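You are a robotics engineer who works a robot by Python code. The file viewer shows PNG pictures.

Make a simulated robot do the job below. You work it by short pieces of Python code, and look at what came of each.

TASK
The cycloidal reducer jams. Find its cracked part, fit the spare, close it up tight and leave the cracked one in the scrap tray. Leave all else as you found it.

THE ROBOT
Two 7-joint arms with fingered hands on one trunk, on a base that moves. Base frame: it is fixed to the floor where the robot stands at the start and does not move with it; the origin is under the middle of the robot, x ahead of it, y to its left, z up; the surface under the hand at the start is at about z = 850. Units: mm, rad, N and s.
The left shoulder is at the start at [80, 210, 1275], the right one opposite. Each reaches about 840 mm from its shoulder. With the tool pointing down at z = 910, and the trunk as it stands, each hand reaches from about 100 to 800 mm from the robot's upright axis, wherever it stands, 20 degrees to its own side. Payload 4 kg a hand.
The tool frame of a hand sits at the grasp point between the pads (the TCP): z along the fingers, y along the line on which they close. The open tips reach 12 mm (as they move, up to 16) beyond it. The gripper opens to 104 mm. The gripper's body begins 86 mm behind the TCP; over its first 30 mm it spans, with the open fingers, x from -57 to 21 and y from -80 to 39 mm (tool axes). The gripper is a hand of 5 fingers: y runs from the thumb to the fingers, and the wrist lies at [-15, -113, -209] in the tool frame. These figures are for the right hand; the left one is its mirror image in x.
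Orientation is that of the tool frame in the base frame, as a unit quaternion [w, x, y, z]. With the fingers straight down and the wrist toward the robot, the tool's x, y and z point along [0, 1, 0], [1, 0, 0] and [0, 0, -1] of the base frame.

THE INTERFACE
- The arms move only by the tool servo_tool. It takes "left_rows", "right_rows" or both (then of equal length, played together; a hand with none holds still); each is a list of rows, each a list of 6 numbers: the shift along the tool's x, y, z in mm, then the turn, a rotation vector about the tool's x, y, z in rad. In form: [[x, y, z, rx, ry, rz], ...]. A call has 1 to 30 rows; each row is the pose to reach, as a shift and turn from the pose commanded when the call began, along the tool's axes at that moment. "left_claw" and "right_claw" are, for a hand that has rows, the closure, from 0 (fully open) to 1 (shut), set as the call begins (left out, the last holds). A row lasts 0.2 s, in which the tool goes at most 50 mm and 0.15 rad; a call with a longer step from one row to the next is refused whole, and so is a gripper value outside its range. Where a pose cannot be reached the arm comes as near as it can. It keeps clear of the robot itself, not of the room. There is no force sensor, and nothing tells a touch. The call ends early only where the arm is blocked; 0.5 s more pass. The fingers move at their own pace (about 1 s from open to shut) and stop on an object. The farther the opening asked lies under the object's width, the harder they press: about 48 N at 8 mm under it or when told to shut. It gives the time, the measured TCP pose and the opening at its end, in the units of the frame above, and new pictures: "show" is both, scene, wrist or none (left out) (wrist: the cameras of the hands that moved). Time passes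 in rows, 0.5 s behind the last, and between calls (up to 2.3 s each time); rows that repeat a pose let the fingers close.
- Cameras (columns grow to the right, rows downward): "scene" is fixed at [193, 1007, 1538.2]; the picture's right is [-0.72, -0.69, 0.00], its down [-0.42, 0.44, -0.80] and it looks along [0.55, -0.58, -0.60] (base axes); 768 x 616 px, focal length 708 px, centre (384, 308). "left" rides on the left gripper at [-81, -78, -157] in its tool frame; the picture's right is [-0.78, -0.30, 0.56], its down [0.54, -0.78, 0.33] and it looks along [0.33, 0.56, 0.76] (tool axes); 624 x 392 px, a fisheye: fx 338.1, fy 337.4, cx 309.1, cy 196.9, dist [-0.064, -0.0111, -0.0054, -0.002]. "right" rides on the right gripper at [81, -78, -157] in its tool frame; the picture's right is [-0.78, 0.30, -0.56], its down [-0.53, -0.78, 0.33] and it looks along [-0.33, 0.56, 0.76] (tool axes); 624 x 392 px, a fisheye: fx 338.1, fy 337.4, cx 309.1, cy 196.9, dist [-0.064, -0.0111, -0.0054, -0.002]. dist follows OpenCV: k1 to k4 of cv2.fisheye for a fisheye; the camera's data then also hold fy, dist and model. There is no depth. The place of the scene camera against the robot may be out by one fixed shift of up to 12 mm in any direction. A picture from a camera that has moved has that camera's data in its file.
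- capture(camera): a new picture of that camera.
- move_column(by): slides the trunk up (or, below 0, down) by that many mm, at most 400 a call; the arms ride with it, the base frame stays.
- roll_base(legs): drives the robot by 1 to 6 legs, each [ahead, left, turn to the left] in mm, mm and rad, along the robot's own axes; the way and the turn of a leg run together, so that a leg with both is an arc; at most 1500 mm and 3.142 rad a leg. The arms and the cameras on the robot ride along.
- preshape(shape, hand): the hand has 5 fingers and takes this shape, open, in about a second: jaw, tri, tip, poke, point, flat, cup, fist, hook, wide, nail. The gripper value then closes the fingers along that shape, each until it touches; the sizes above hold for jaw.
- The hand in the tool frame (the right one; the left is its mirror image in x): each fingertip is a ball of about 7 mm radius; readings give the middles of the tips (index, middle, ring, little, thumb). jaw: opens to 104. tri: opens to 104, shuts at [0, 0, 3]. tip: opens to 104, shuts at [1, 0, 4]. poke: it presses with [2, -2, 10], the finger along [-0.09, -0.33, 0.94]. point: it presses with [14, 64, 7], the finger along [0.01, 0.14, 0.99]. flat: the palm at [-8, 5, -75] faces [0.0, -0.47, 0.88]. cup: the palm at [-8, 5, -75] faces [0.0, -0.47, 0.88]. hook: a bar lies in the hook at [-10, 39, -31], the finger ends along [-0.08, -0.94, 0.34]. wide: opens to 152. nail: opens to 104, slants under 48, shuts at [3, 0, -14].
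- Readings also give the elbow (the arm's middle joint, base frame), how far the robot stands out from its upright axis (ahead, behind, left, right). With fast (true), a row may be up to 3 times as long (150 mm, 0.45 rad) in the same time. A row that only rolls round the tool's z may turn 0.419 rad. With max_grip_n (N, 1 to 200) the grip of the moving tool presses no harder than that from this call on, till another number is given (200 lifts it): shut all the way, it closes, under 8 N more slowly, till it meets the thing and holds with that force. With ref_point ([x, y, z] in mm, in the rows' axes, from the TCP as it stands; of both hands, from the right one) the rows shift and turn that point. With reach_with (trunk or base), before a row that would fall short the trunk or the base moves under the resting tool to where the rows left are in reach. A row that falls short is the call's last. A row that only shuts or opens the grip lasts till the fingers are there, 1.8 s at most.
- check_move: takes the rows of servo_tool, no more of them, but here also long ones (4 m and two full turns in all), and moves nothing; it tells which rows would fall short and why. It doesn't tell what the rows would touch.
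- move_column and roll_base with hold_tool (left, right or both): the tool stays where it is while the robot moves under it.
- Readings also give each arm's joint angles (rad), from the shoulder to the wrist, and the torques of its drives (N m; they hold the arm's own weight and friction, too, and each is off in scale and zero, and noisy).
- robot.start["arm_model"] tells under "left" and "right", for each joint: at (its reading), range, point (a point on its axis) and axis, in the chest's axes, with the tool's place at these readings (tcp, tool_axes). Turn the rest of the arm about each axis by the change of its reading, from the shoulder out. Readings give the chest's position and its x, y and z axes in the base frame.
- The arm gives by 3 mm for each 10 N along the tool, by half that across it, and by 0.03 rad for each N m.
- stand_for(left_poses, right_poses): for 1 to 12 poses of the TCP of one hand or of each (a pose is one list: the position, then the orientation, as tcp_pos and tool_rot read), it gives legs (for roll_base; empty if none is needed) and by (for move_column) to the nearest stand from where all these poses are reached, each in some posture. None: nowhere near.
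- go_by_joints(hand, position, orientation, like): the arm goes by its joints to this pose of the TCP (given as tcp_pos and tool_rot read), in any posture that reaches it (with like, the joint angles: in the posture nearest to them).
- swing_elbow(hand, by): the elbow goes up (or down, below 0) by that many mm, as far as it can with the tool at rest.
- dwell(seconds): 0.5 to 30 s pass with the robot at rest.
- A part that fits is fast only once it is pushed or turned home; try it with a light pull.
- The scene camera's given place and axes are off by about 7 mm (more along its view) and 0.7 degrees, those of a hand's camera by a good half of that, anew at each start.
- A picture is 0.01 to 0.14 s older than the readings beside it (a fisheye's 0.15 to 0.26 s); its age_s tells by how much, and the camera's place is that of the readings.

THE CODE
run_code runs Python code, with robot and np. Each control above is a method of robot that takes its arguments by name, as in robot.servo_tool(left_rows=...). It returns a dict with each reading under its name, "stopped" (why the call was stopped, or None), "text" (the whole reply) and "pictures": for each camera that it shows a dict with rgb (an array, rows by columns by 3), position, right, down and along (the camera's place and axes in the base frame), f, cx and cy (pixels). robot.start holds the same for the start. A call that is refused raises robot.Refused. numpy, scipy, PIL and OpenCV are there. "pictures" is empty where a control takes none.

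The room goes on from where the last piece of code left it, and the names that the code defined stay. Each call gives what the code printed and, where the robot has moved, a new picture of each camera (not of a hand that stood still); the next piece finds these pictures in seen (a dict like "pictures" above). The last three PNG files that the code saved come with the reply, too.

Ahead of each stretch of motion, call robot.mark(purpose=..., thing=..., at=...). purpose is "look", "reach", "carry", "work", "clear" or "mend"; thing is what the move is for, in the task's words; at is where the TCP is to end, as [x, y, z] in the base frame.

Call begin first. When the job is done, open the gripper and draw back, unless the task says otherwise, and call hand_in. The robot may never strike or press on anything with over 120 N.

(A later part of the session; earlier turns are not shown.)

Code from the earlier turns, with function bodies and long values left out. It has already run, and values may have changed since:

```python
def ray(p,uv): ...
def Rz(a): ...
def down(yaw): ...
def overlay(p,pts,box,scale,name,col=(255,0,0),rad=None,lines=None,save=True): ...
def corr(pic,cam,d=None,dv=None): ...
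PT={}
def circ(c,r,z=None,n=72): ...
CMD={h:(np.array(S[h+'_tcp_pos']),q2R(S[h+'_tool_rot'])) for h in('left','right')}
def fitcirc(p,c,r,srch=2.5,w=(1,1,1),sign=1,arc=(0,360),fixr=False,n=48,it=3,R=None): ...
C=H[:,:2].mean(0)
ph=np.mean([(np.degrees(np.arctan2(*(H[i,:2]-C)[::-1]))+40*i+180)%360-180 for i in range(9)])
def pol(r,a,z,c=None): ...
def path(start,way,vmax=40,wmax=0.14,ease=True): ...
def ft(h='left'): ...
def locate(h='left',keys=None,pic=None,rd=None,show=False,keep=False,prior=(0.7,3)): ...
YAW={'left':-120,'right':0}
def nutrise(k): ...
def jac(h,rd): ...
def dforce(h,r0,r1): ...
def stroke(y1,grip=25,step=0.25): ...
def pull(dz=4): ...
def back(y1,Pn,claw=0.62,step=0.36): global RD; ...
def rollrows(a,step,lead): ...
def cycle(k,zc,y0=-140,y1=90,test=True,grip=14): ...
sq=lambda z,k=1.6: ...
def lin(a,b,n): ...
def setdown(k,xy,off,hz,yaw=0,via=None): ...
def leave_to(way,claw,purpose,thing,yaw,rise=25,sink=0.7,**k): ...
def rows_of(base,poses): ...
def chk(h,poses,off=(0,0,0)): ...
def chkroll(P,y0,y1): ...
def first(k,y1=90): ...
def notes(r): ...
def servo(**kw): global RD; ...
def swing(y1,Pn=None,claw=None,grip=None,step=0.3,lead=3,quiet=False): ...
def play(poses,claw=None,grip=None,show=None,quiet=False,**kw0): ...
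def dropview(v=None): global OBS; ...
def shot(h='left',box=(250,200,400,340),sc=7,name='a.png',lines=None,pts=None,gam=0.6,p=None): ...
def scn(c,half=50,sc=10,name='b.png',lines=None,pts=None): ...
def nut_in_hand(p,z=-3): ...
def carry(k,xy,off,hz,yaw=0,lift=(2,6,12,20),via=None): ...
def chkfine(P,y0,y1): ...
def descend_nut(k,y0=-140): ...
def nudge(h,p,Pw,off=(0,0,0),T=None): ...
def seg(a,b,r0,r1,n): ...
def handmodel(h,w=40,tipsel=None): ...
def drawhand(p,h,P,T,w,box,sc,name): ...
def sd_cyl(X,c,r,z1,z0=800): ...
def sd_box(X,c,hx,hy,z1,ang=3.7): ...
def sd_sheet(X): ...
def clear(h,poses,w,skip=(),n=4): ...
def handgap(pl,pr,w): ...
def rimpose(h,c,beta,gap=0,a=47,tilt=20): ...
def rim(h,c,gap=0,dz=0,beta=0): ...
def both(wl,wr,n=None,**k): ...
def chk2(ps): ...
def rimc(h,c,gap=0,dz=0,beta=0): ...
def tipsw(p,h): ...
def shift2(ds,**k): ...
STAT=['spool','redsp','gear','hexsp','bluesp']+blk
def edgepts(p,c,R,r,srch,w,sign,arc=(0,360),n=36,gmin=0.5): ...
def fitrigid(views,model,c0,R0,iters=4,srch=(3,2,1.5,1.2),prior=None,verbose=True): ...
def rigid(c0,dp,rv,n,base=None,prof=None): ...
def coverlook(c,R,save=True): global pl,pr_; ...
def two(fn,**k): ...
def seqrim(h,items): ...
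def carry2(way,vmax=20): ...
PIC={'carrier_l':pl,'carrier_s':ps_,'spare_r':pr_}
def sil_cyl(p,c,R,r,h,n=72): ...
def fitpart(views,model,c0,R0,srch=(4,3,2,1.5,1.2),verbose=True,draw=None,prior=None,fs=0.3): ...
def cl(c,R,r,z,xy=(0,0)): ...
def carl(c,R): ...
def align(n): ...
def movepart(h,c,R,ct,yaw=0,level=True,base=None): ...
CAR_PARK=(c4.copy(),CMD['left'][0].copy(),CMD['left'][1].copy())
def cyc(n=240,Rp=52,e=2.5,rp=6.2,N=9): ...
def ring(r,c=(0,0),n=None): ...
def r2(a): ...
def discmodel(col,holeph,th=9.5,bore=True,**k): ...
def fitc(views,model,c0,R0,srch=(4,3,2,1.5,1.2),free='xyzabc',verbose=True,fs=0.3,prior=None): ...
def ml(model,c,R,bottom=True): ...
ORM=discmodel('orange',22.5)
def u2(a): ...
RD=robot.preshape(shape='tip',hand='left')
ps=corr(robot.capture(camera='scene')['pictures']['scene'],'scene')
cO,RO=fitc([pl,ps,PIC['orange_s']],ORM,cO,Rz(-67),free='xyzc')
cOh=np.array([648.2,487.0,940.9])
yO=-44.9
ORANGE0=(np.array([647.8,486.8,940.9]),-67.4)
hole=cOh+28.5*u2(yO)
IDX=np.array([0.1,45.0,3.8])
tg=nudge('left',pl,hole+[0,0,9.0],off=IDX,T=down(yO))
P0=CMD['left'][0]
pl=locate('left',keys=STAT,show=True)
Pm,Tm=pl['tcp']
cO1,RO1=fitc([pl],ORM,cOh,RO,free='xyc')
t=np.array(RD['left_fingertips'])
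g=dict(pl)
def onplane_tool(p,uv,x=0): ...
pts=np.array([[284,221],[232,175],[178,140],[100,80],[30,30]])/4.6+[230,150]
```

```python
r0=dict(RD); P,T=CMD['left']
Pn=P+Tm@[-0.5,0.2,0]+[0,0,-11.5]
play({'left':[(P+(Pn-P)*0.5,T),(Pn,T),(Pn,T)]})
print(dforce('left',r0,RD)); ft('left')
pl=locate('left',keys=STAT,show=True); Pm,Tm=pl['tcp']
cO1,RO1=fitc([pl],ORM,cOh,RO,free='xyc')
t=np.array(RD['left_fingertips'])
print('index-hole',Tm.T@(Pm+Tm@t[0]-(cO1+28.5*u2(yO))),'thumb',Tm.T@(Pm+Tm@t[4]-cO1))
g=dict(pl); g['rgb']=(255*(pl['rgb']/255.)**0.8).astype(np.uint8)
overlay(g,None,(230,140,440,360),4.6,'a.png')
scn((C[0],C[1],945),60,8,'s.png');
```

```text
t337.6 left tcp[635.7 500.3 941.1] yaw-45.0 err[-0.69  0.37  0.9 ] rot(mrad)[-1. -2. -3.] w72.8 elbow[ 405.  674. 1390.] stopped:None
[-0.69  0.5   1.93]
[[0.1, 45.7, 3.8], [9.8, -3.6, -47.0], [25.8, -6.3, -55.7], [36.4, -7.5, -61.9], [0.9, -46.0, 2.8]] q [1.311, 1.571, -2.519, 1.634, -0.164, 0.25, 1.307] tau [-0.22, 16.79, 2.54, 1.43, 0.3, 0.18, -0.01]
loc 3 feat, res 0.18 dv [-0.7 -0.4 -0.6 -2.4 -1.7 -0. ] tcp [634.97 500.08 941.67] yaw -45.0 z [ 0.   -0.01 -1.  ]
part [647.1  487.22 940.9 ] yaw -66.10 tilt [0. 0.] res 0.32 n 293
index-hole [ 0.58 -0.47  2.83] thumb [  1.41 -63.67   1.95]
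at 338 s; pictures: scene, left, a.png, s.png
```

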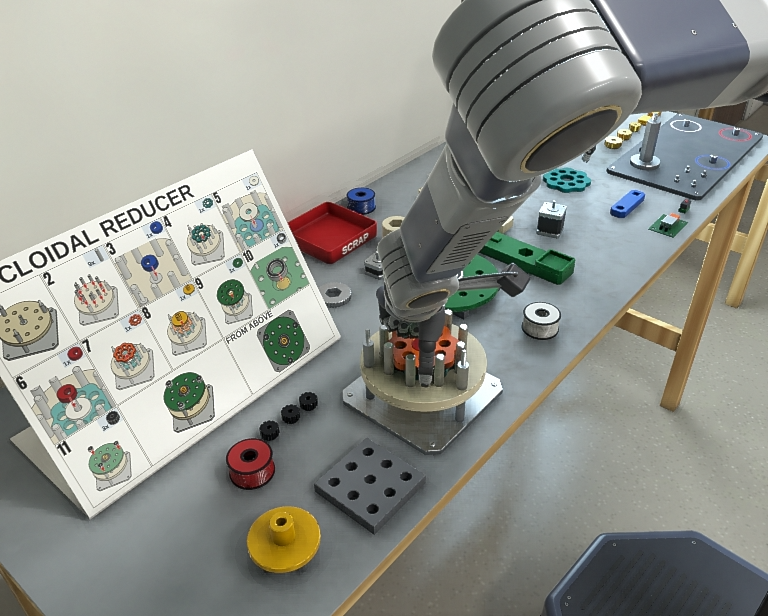

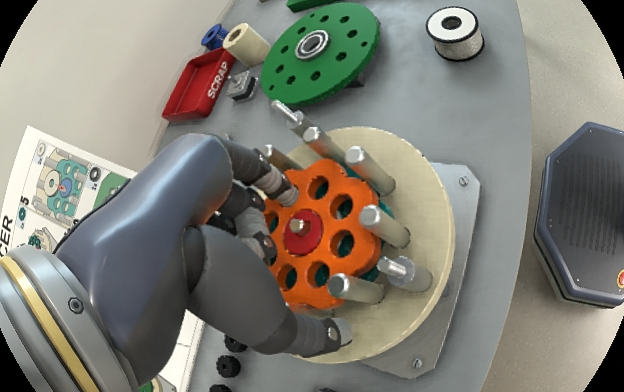

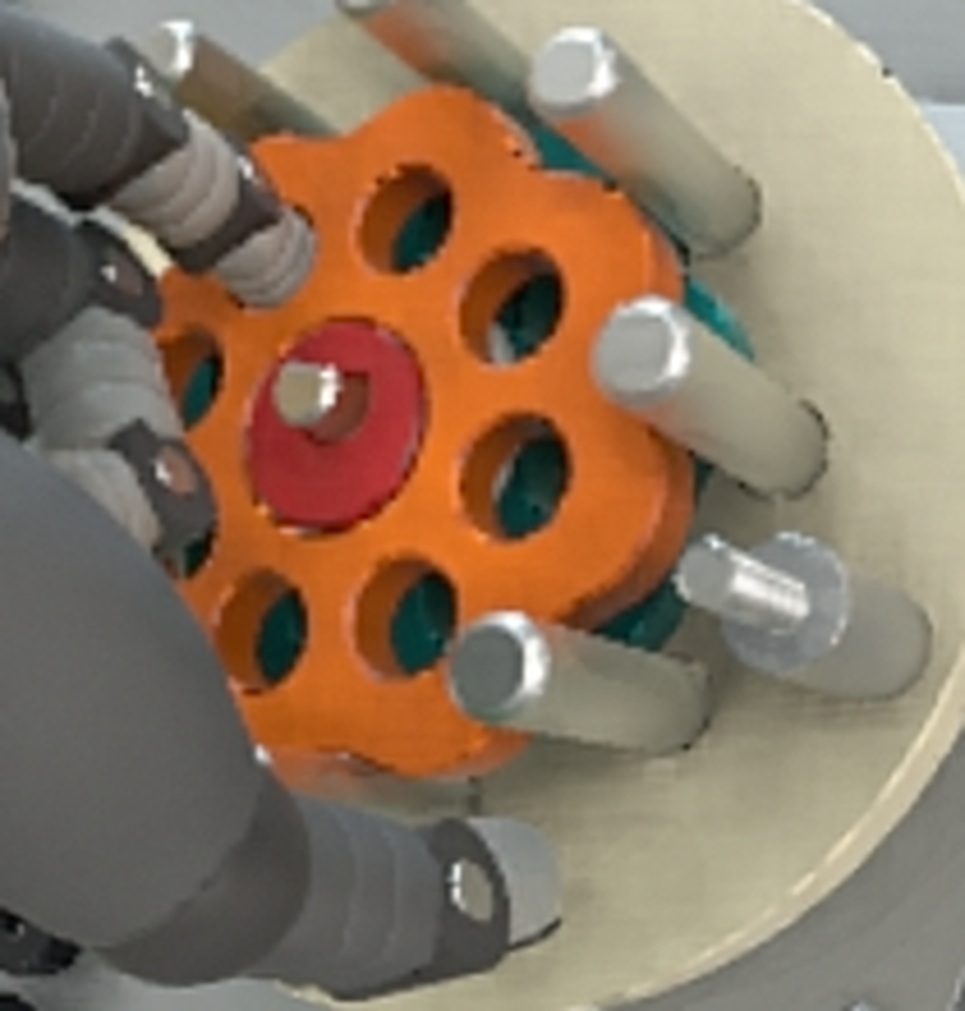

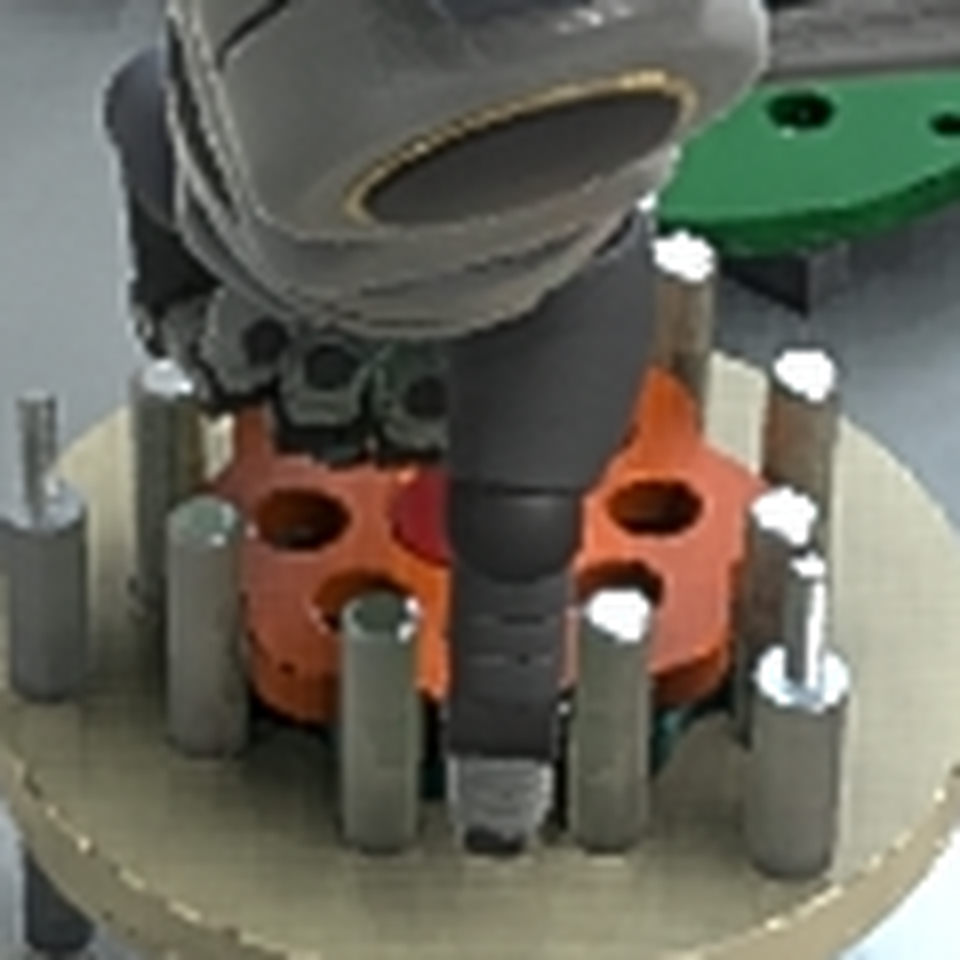

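```python
r0=dict(RD); P,T=CMD['left']
Pn=P+Tm@[-0.6,4.2,0]+[0,0,-0.8]
play({'left':[(P+(Pn-P)*0.6,T),(Pn,T),(Pn,T),(Pn,T),(Pn,T)]},claw=1.0,grip=7)
print(dforce('left',r0,RD)); ft('left')
pl=locate('left',keys=STAT,show=True); Pm,Tm=pl['tcp']; ps=corr(robot.capture(camera='scene')['pictures']['scene'],'scene')
cO1,RO1=fitc([pl,ps],ORM,cOh,RO)
t=np.array(RD['left_fingertips'])
print('index-hole',Tm.T@(Pm+Tm@t[0]-(cO1+28.5*u2(yO))),'thumb',Tm.T@(Pm+Tm@t[4]-cO1))
g=dict(pl); g['rgb']=(255*(pl['rgb']/255.)**0.8).astype(np.uint8)
overlay(g,None,(230,140,440,360),4.6,'a.png')
scn((C[0],C[1],945),60,8,'s.png',lines=ml(ORM,cO1,RO1,False));
```

```text
t339.1 left tcp[637.3 496.7 940.7] yaw-45.0 err[-1.64  0.16  1.28] rot(mrad)[-1. -2. -3.] w62.5 elbow[ 410.  670. 1392.] stopped:None
[ 0.27 -0.6  -0.54]
[[0.3, 39.7, 3.7], [7.8, -4.1, -55.4], [25.2, -7.0, -62.0], [35.7, -8.0, -66.5], [0.2, -38.1, 2.8]] q [1.3, 1.569, -2.519, 1.635, -0.162, 0.241, 1.312] tau [-0.24, 16.22, 2.63, 1.34, 0.37, 0.29, 0.01]
loc 3 feat, res 0.1 dv [-0.2 -0.4  0.2  0.9  1.   0.5] tcp [636.89 496.83 940.46] yaw -45.0 z [ 0. -0. -1.]
part [648.33 486.37 940.92] yaw -66.52 tilt [-0.12 -0.89] res 0.15 n 493
index-hole [-0.44 -4.29  4.12] thumb [ -0.49 -53.59   3.25]
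at 339 s; pictures: scene, left, a.png, s.png
```

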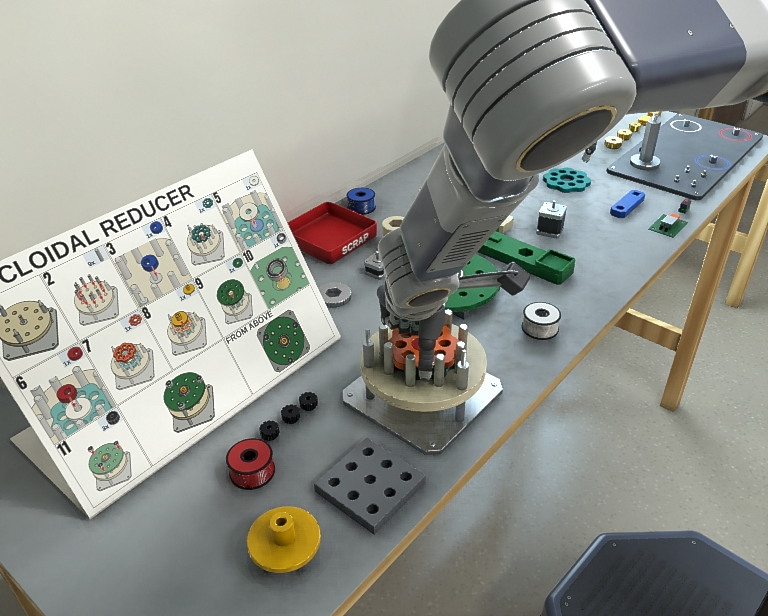

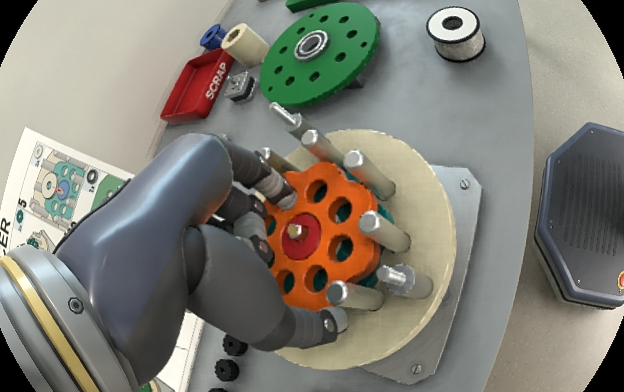

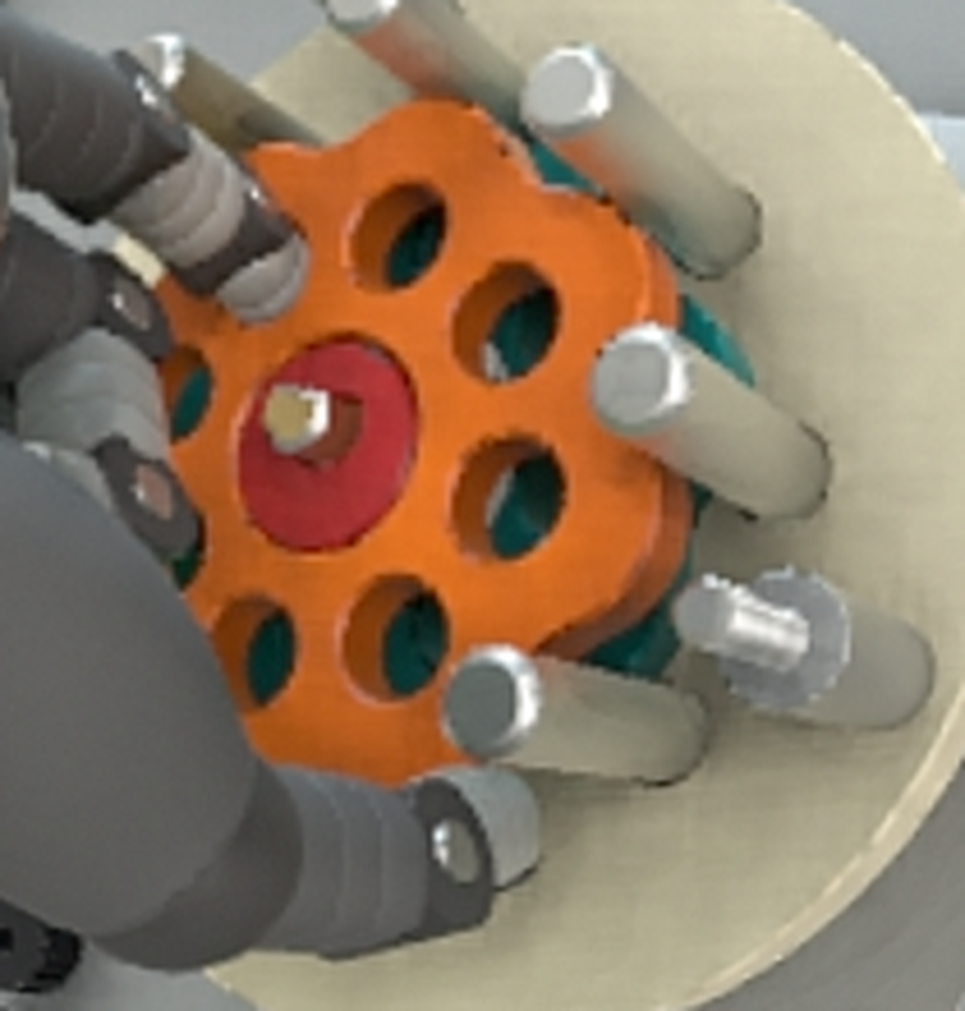

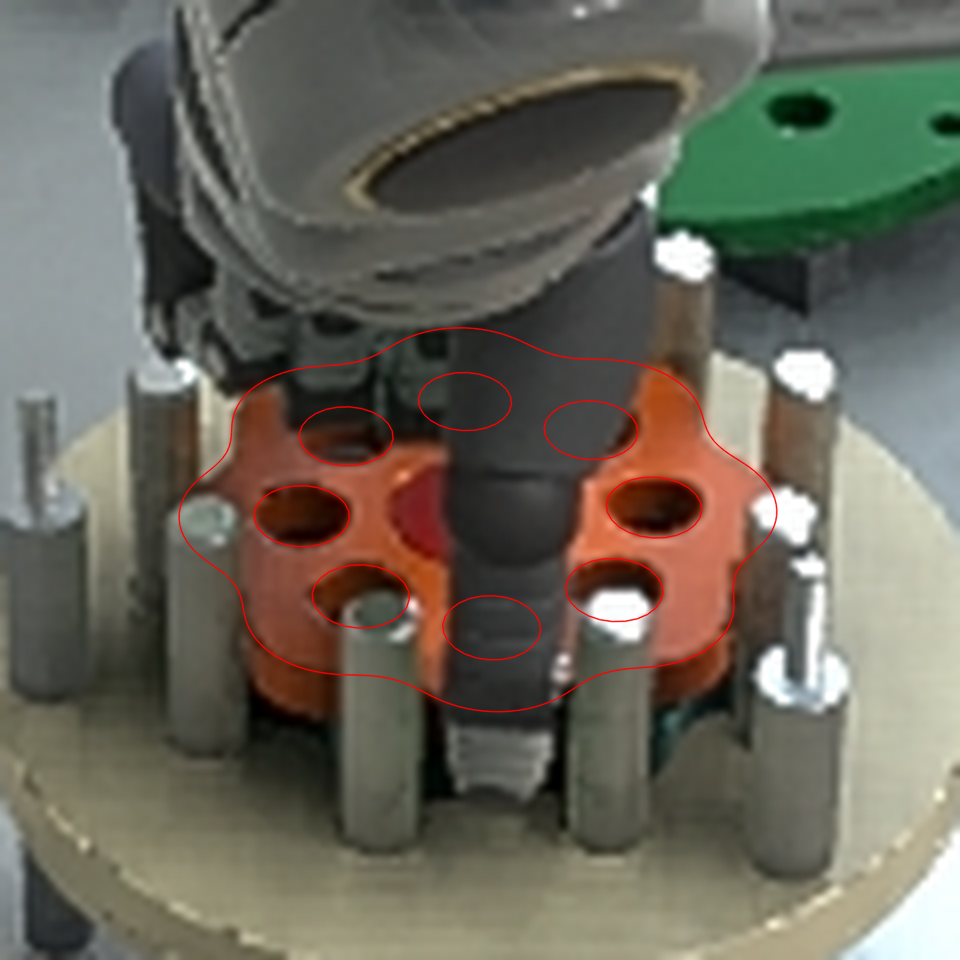

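```python
OR_GRIP=(CMD['left'][0].copy(),CMD['left'][1].copy(),Tm.T@(cO1-Pm)); print(OR_GRIP[2])
r0=dict(RD); P,T=CMD['left']
robot.mark(purpose='carry',thing='orange disc',at=[560,676,866])
play({'left':[(P+[0,0,2],T),(P+[0,0,5.5],T),(P+[0,0,9.5],T),(P+[0,0,13],T),(P+[0,0,13],T)]})
print(dforce('left',r0,RD)); ft('left')
pl=locate('left',keys=STAT,show=True); Pm,Tm=pl['tcp']; ps=corr(robot.capture(camera='scene')['pictures']['scene'],'scene')
cO2,RO2=fitc([pl,ps],ORM,Pm+Tm@OR_GRIP[2],RO1)
print('in tool',Tm.T@(cO2-Pm))
g=dict(pl); g['rgb']=(255*(pl['rgb']/255.)**0.8).astype(np.uint8)
overlay(g,None,(230,140,440,360),4.6,'a.png',lines=ml(ORM,cO2,RO2,False),col=(0,255,0))
scn((C[0],C[1],945),60,8,'s.png',lines=ml(ORM,cO2,RO2,False));
```

```text
[ 0.69 15.49 -0.45]
t340.3 left tcp[638.3 497.4 954.4] yaw-45.0 err[-0.64  0.86  1.98] rot(mrad)[-1. -2. -3.] w62.4 elbow[ 407.  672. 1407.] stopped:None
[ 0.23 -0.    0.6 ]
[[0.4, 38.6, 3.7], [9.4, -2.5, -58.6], [25.2, -4.3, -66.0], [37.0, -4.9, -70.1], [0.2, -38.1, 2.8]] q [1.299, 1.611, -2.513, 1.665, -0.15, 0.243, 1.326] tau [-0.37, 16.43, 2.82, 1.28, 0.43, 0.28, 0.05]
loc 3 feat, res 0.19 dv [-0.2 -0.4  1.   4.   1.9  2.1] tcp [637.84 497.57 953.43] yaw -45.1 z [-0.  0. -1.]
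part [648.65 487.29 954.52] yaw -66.20 tilt [ 1.53 -0.28] res 0.16 n 542
in tool [ 0.39 14.91 -1.12]
at 340 s; pictures: scene, left, a.png, s.png
```

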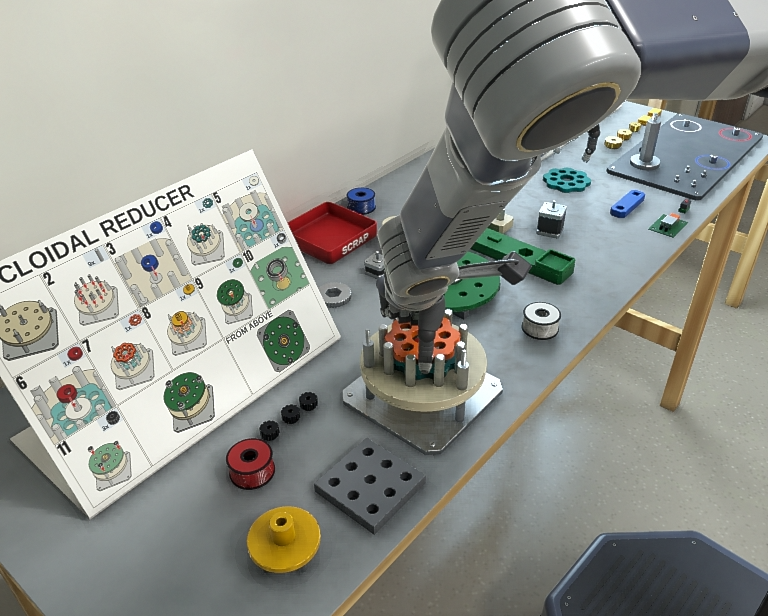

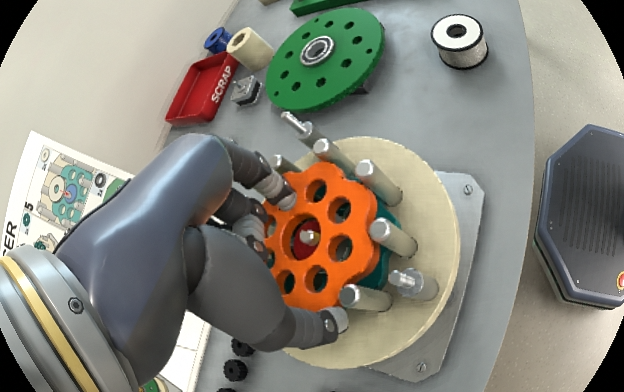

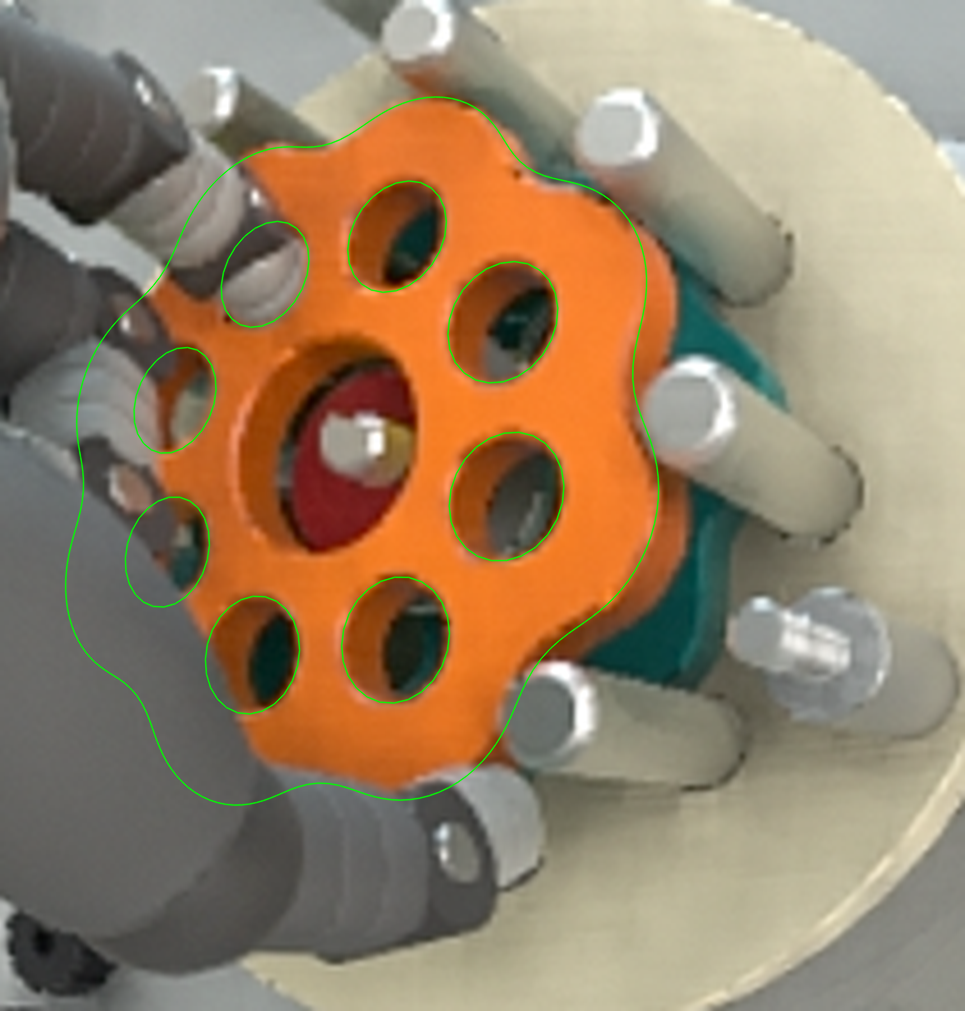

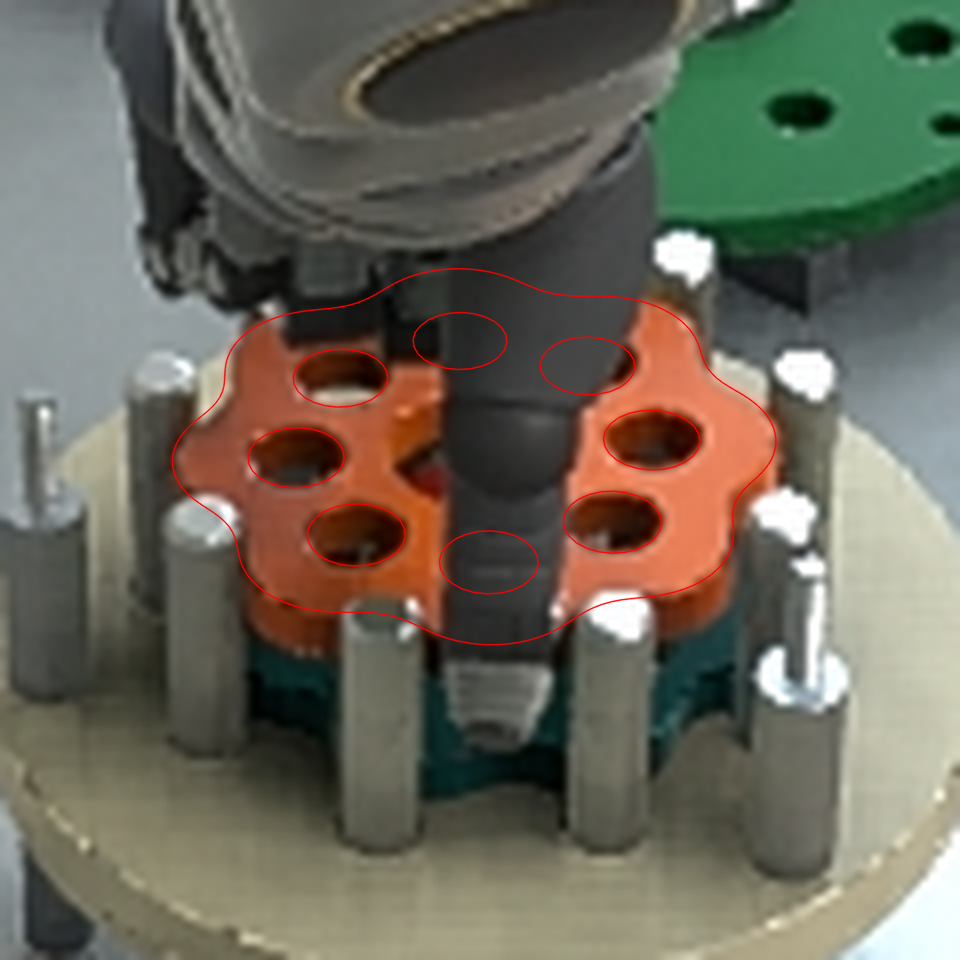

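```python
OR_IN=Tm.T@(cO2-Pm)
ORP=np.r_[PT['blk5'][:2]+26.5*u2(135)[:2],865.8+10]
def partpath(h,c,R,way,level=True,**k):
    """way: list of (centre, yaw change)"""
    return path(CMD[h],[movepart(h,c,R,w[0],yaw=w[1],level=level) for w in way],**k)
o0=ORANGE0[0]
A=[movepart('left',cO2,RO2,(o0[0]+0.2,o0[1],z),yaw=-0.8) for z in (959,965,972,980)]
B=path(A[-1],[movepart('left',cO2,RO2,w,yaw=-0.8) for w in [(o0[0],o0[1]+3,998),(o0[0]-12,o0[1]+40,1003),(ORP[0]+8,ORP[1]-18,985),(ORP[0],ORP[1],940),(ORP[0],ORP[1],ORP[2]+10)]],vmax=30,ease=True)
print(len(B))
play({'left':A+B+[B[-1]]})
ft('left')
pl=locate('left',keys=['spool','redsp','gear','hexsp','bluesp','blk1','blk2','blk3','blk4','blk6','blk7'],show=True); Pm,Tm=pl['tcp']; ps=corr(robot.capture(camera='scene')['pictures']['scene'],'scene')
cO3,RO3=fitc([pl,ps],ORM,Pm+Tm@OR_IN,Rz(-67))
print('in tool',Tm.T@(cO3-Pm))
g=dict(pl); g['rgb']=(255*(pl['rgb']/255.)**0.8).astype(np.uint8)
overlay(g,None,(230,140,440,360),4.6,'a.png',lines=ml(ORM,cO3,RO3,False),col=(0,255,0))
scn(cO3,70,7,'s.png',lines=ml(ORM,cO3,RO3,False));
```

```text
11
t344.0 left tcp[555.7 675.2 884.4] yaw-45.3 err[-3.54  1.08  1.  ] rot(mrad)[-1.  1.  5.] w62.4 elbow[ 308.  673. 1317.] stopped:None
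[[0.0, 40.2, 3.8], [9.2, -2.0, -58.3], [25.2, -4.3, -66.0], [37.0, -4.9, -70.1], [0.2, -38.1, 2.8]] q [1.635, 1.316, -2.409, 1.026, -0.38, 0.846, 1.04] tau [-0.38, 20.17, 2.43, 0.62, 0.89, 0.39, 0.11]
loc 2 feat, res 0.47 dv [-0.2 -0.5  1.2  1.4 -0.3  0.4] tcp [555.21 675.37 883.16] yaw -45.4 z [ 0.02 -0.01 -1.  ]
part [566.06 664.96 884.83] yaw -66.51 tilt [ 0.12 -0.78] res 0.17 n 485
in tool [ 0.42 15.07 -1.34]
at 344 s; pictures: scene, left, a.png, s.png
```

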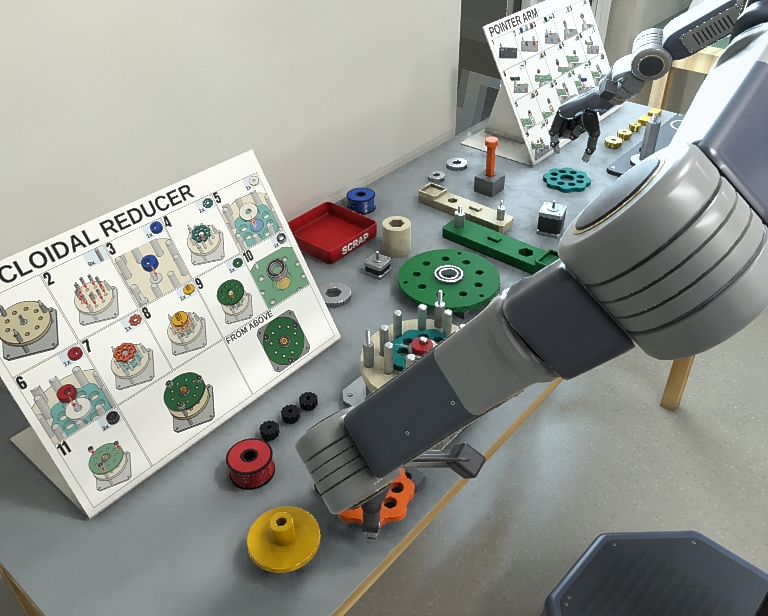

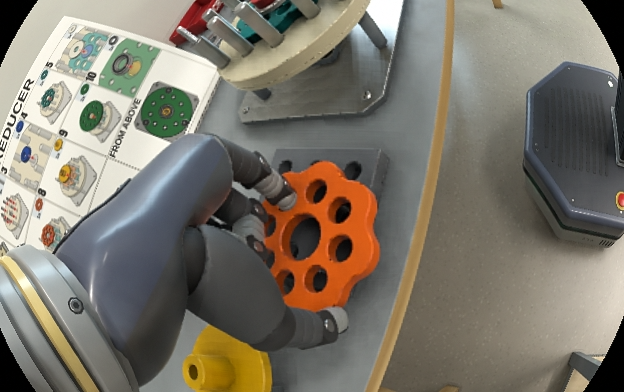

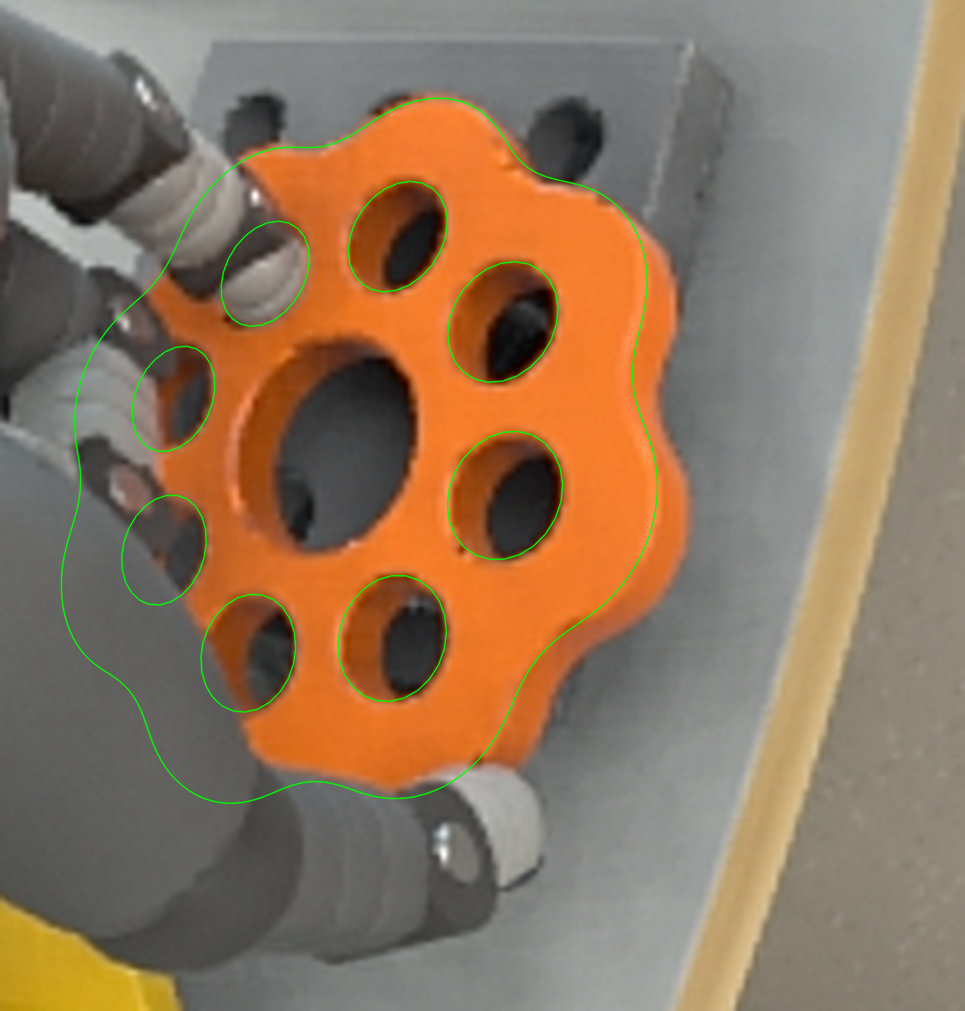

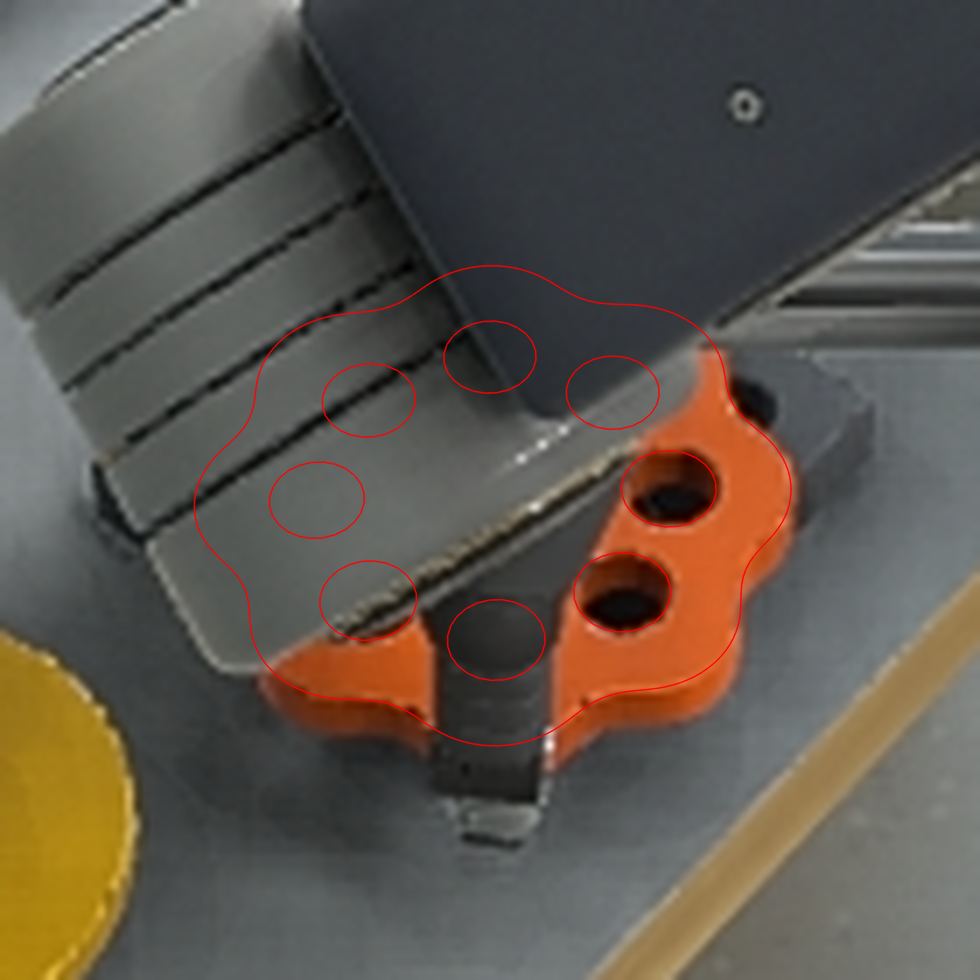

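```python
tg=movepart('left',cO3,RO3,(ORP[0],ORP[1],875.2)); P0=CMD['left'][0]
play({'left':[(P0+(tg[0]-P0)*0.55+[1,0,0],tg[1]),(P0+(tg[0]-P0)*0.85,tg[1]),tg]})
print(RD['left_joint torques'])
P,T=CMD['left']; Po=P+T@[0,-3,0]
OR_PARK=(P.copy(),T.copy())
robot.mark(purpose='clear',thing='orange disc',at=list(Po+[0,0,30]))
play({'left':[(P+T@[0,-1,0],T),(Po,T),(Po+[0,0,0.3],T)]},claw=0.275,grip=8)
ft('left')
pl=locate('left',keys=['spool','redsp','gear','hexsp','bluesp','blk1','blk2','blk3','blk4','blk6','blk7'],show=True); Pm,Tm=pl['tcp']; ps=corr(robot.capture(camera='scene')['pictures']['scene'],'scene')
cO4,RO4=fitc([pl,ps],ORM,(ORP[0],ORP[1],875.8),Rz(-67))
t=np.array(RD['left_fingertips'])
print('index-hole',Tm.T@(Pm+Tm@t[0]-(cO4+RO4@(28.5*u2(22.5)))),'thumb',Tm.T@(Pm+Tm@t[4]-cO4))
g=dict(pl); g['rgb']=(255*(pl['rgb']/255.)**0.8).astype(np.uint8)
overlay(g,None,(230,140,440,360),4.6,'a.png',lines=ml(ORM,cO4,RO4,False),col=(0,255,0));
```

```text
t345.2 left tcp[561.1 674.  874.9] yaw-45.6 err[-0.84  0.12  1.27] rot(mrad)[7. 1. 0.] w62.0 elbow[ 315.  668. 1306.] stopped:None
[-0.46, 19.13, 2.2, 0.6, 0.77, 0.36, 0.09]
t346.7 left tcp[559.6 677.6 874. ] yaw-45.4 err[-0.25  1.57  0.17] rot(mrad)[ 6. -2.  3.] w74.2 elbow[ 310.  671. 1310.] stopped:None
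[[-0.3, 44.6, 4.1], [8.2, -3.3, -47.7], [25.0, -6.2, -55.5], [36.0, -7.3, -61.6], [0.0, -46.6, 2.1]] q [1.62, 1.279, -2.4, 0.97, -0.377, 0.869, 1.021] tau [-0.29, 18.51, 2.35, 0.5, 0.84, 0.43, 0.04]
loc 3 feat, res 0.12 dv [-1.8 -0.1 -0.  -0.5  0.4  0.3] tcp [558.27 676.41 874.03] yaw -45.5 z [ 0.03 -0.01 -1.  ]
part [571.45 664.02 874.23] yaw -67.23 tilt [ 0.15 -0.53] res 0.15 n 472
index-hole [-1.35 -1.95  2.61] thumb [ -0.69 -64.67   1.74]
at 347 s; pictures: scene, left, a.png
```

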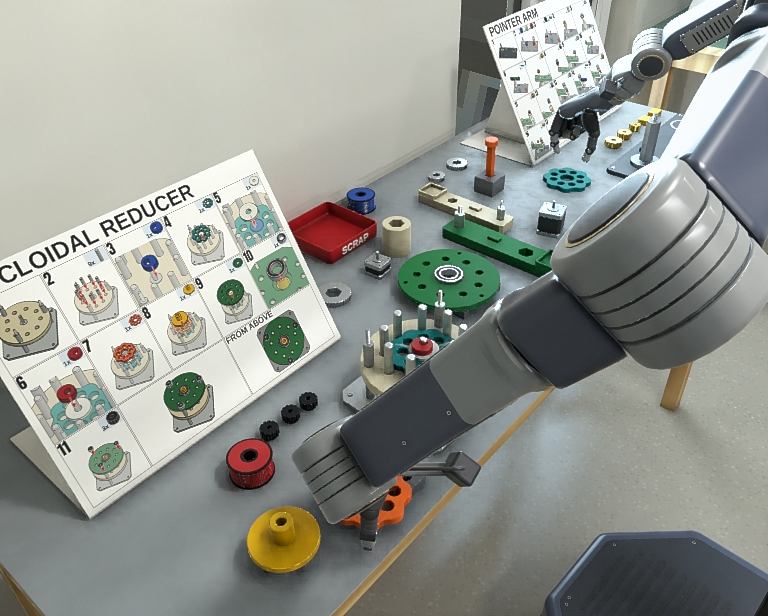

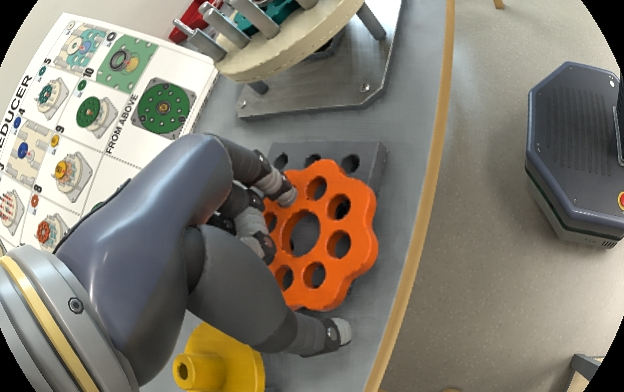

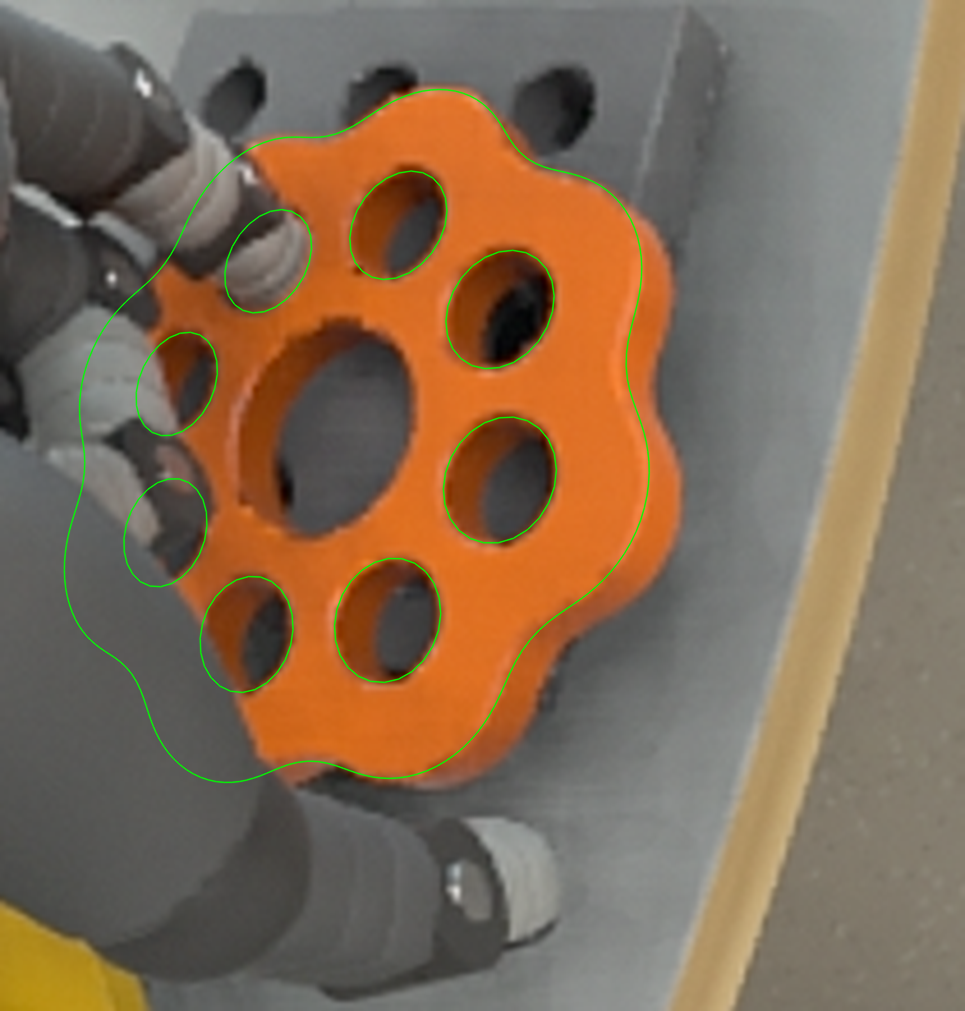

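```python
PIC['or_park_l']=pl
P,T=CMD['left']; Pa=P+T@[0.8,1.2,0]
play({'left':[(Pa+[0,0,3],T),(Pa+[0,0,10],T),(Pa+[0,0,28],T)]},quiet=True)
cR=np.array([647.9,486.8,940.9]); yR=-38
robot.mark(purpose='reach',thing='red cam',at=list(cR))
way=[(Pa+[0,0,75],T),(Pa+[14,-35,125],down(-43)),(cR+[-8,22,58],down(yR)),(cR+[0.6,0.4,36],down(yR))]
poses=path(CMD['left'],way,vmax=40)
print(clear('left',poses,40,skip=('nutA','nutB','nutC','cover','hub')))
play({'left':poses+[poses[-1]]},claw=0.655); YAW['left']=yR
ft('left')
pl=locate('left',keys=STAT,show=True); ps=corr(robot.capture(camera='scene')['pictures']['scene'],'scene')
shot(p=pl,box=(250,150,480,380),sc=4.5,name='a.png',gam=0.8)
scn((C[0],C[1],945),60,8,'s.png')
```

```text
[('pins', (13.7, [0.0, -28.0, 3.0])), ('postA', (36.0, [-1.0, 39.0, -16.0])), ('postC', (37.3, [0.0, -32.0, -8.0])), ('block', (40.7, [0.0, -28.0, 3.0]))]
t350.9 left tcp[647.7 485.8 980.1] yaw-37.9 err[-0.8 -1.4  3.2] rot(mrad)[ 3. -1.  1.] w36.2 elbow[ 412.  669. 1427.] stopped:None
[[-0.5, 24.9, 5.2], [9.8, -3.7, -47.3], [24.5, -7.3, -55.4], [35.9, -7.9, -60.8], [0.1, -26.0, 3.1]] q [1.293, 1.674, -2.48, 1.768, -0.272, 0.12, 1.595] tau [-0.33, 15.81, 2.63, 1.19, 0.24, 0.06, 0.06]
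loc 4 feat, res 0.11 dv [-0.  -0.7  0.   0.8  0.1  1.2] tcp [647.16 486.2  980.05] yaw -38.0 z [ 0.  0. -1.]
at 351 s; pictures: scene, left, a.png, s.png
```

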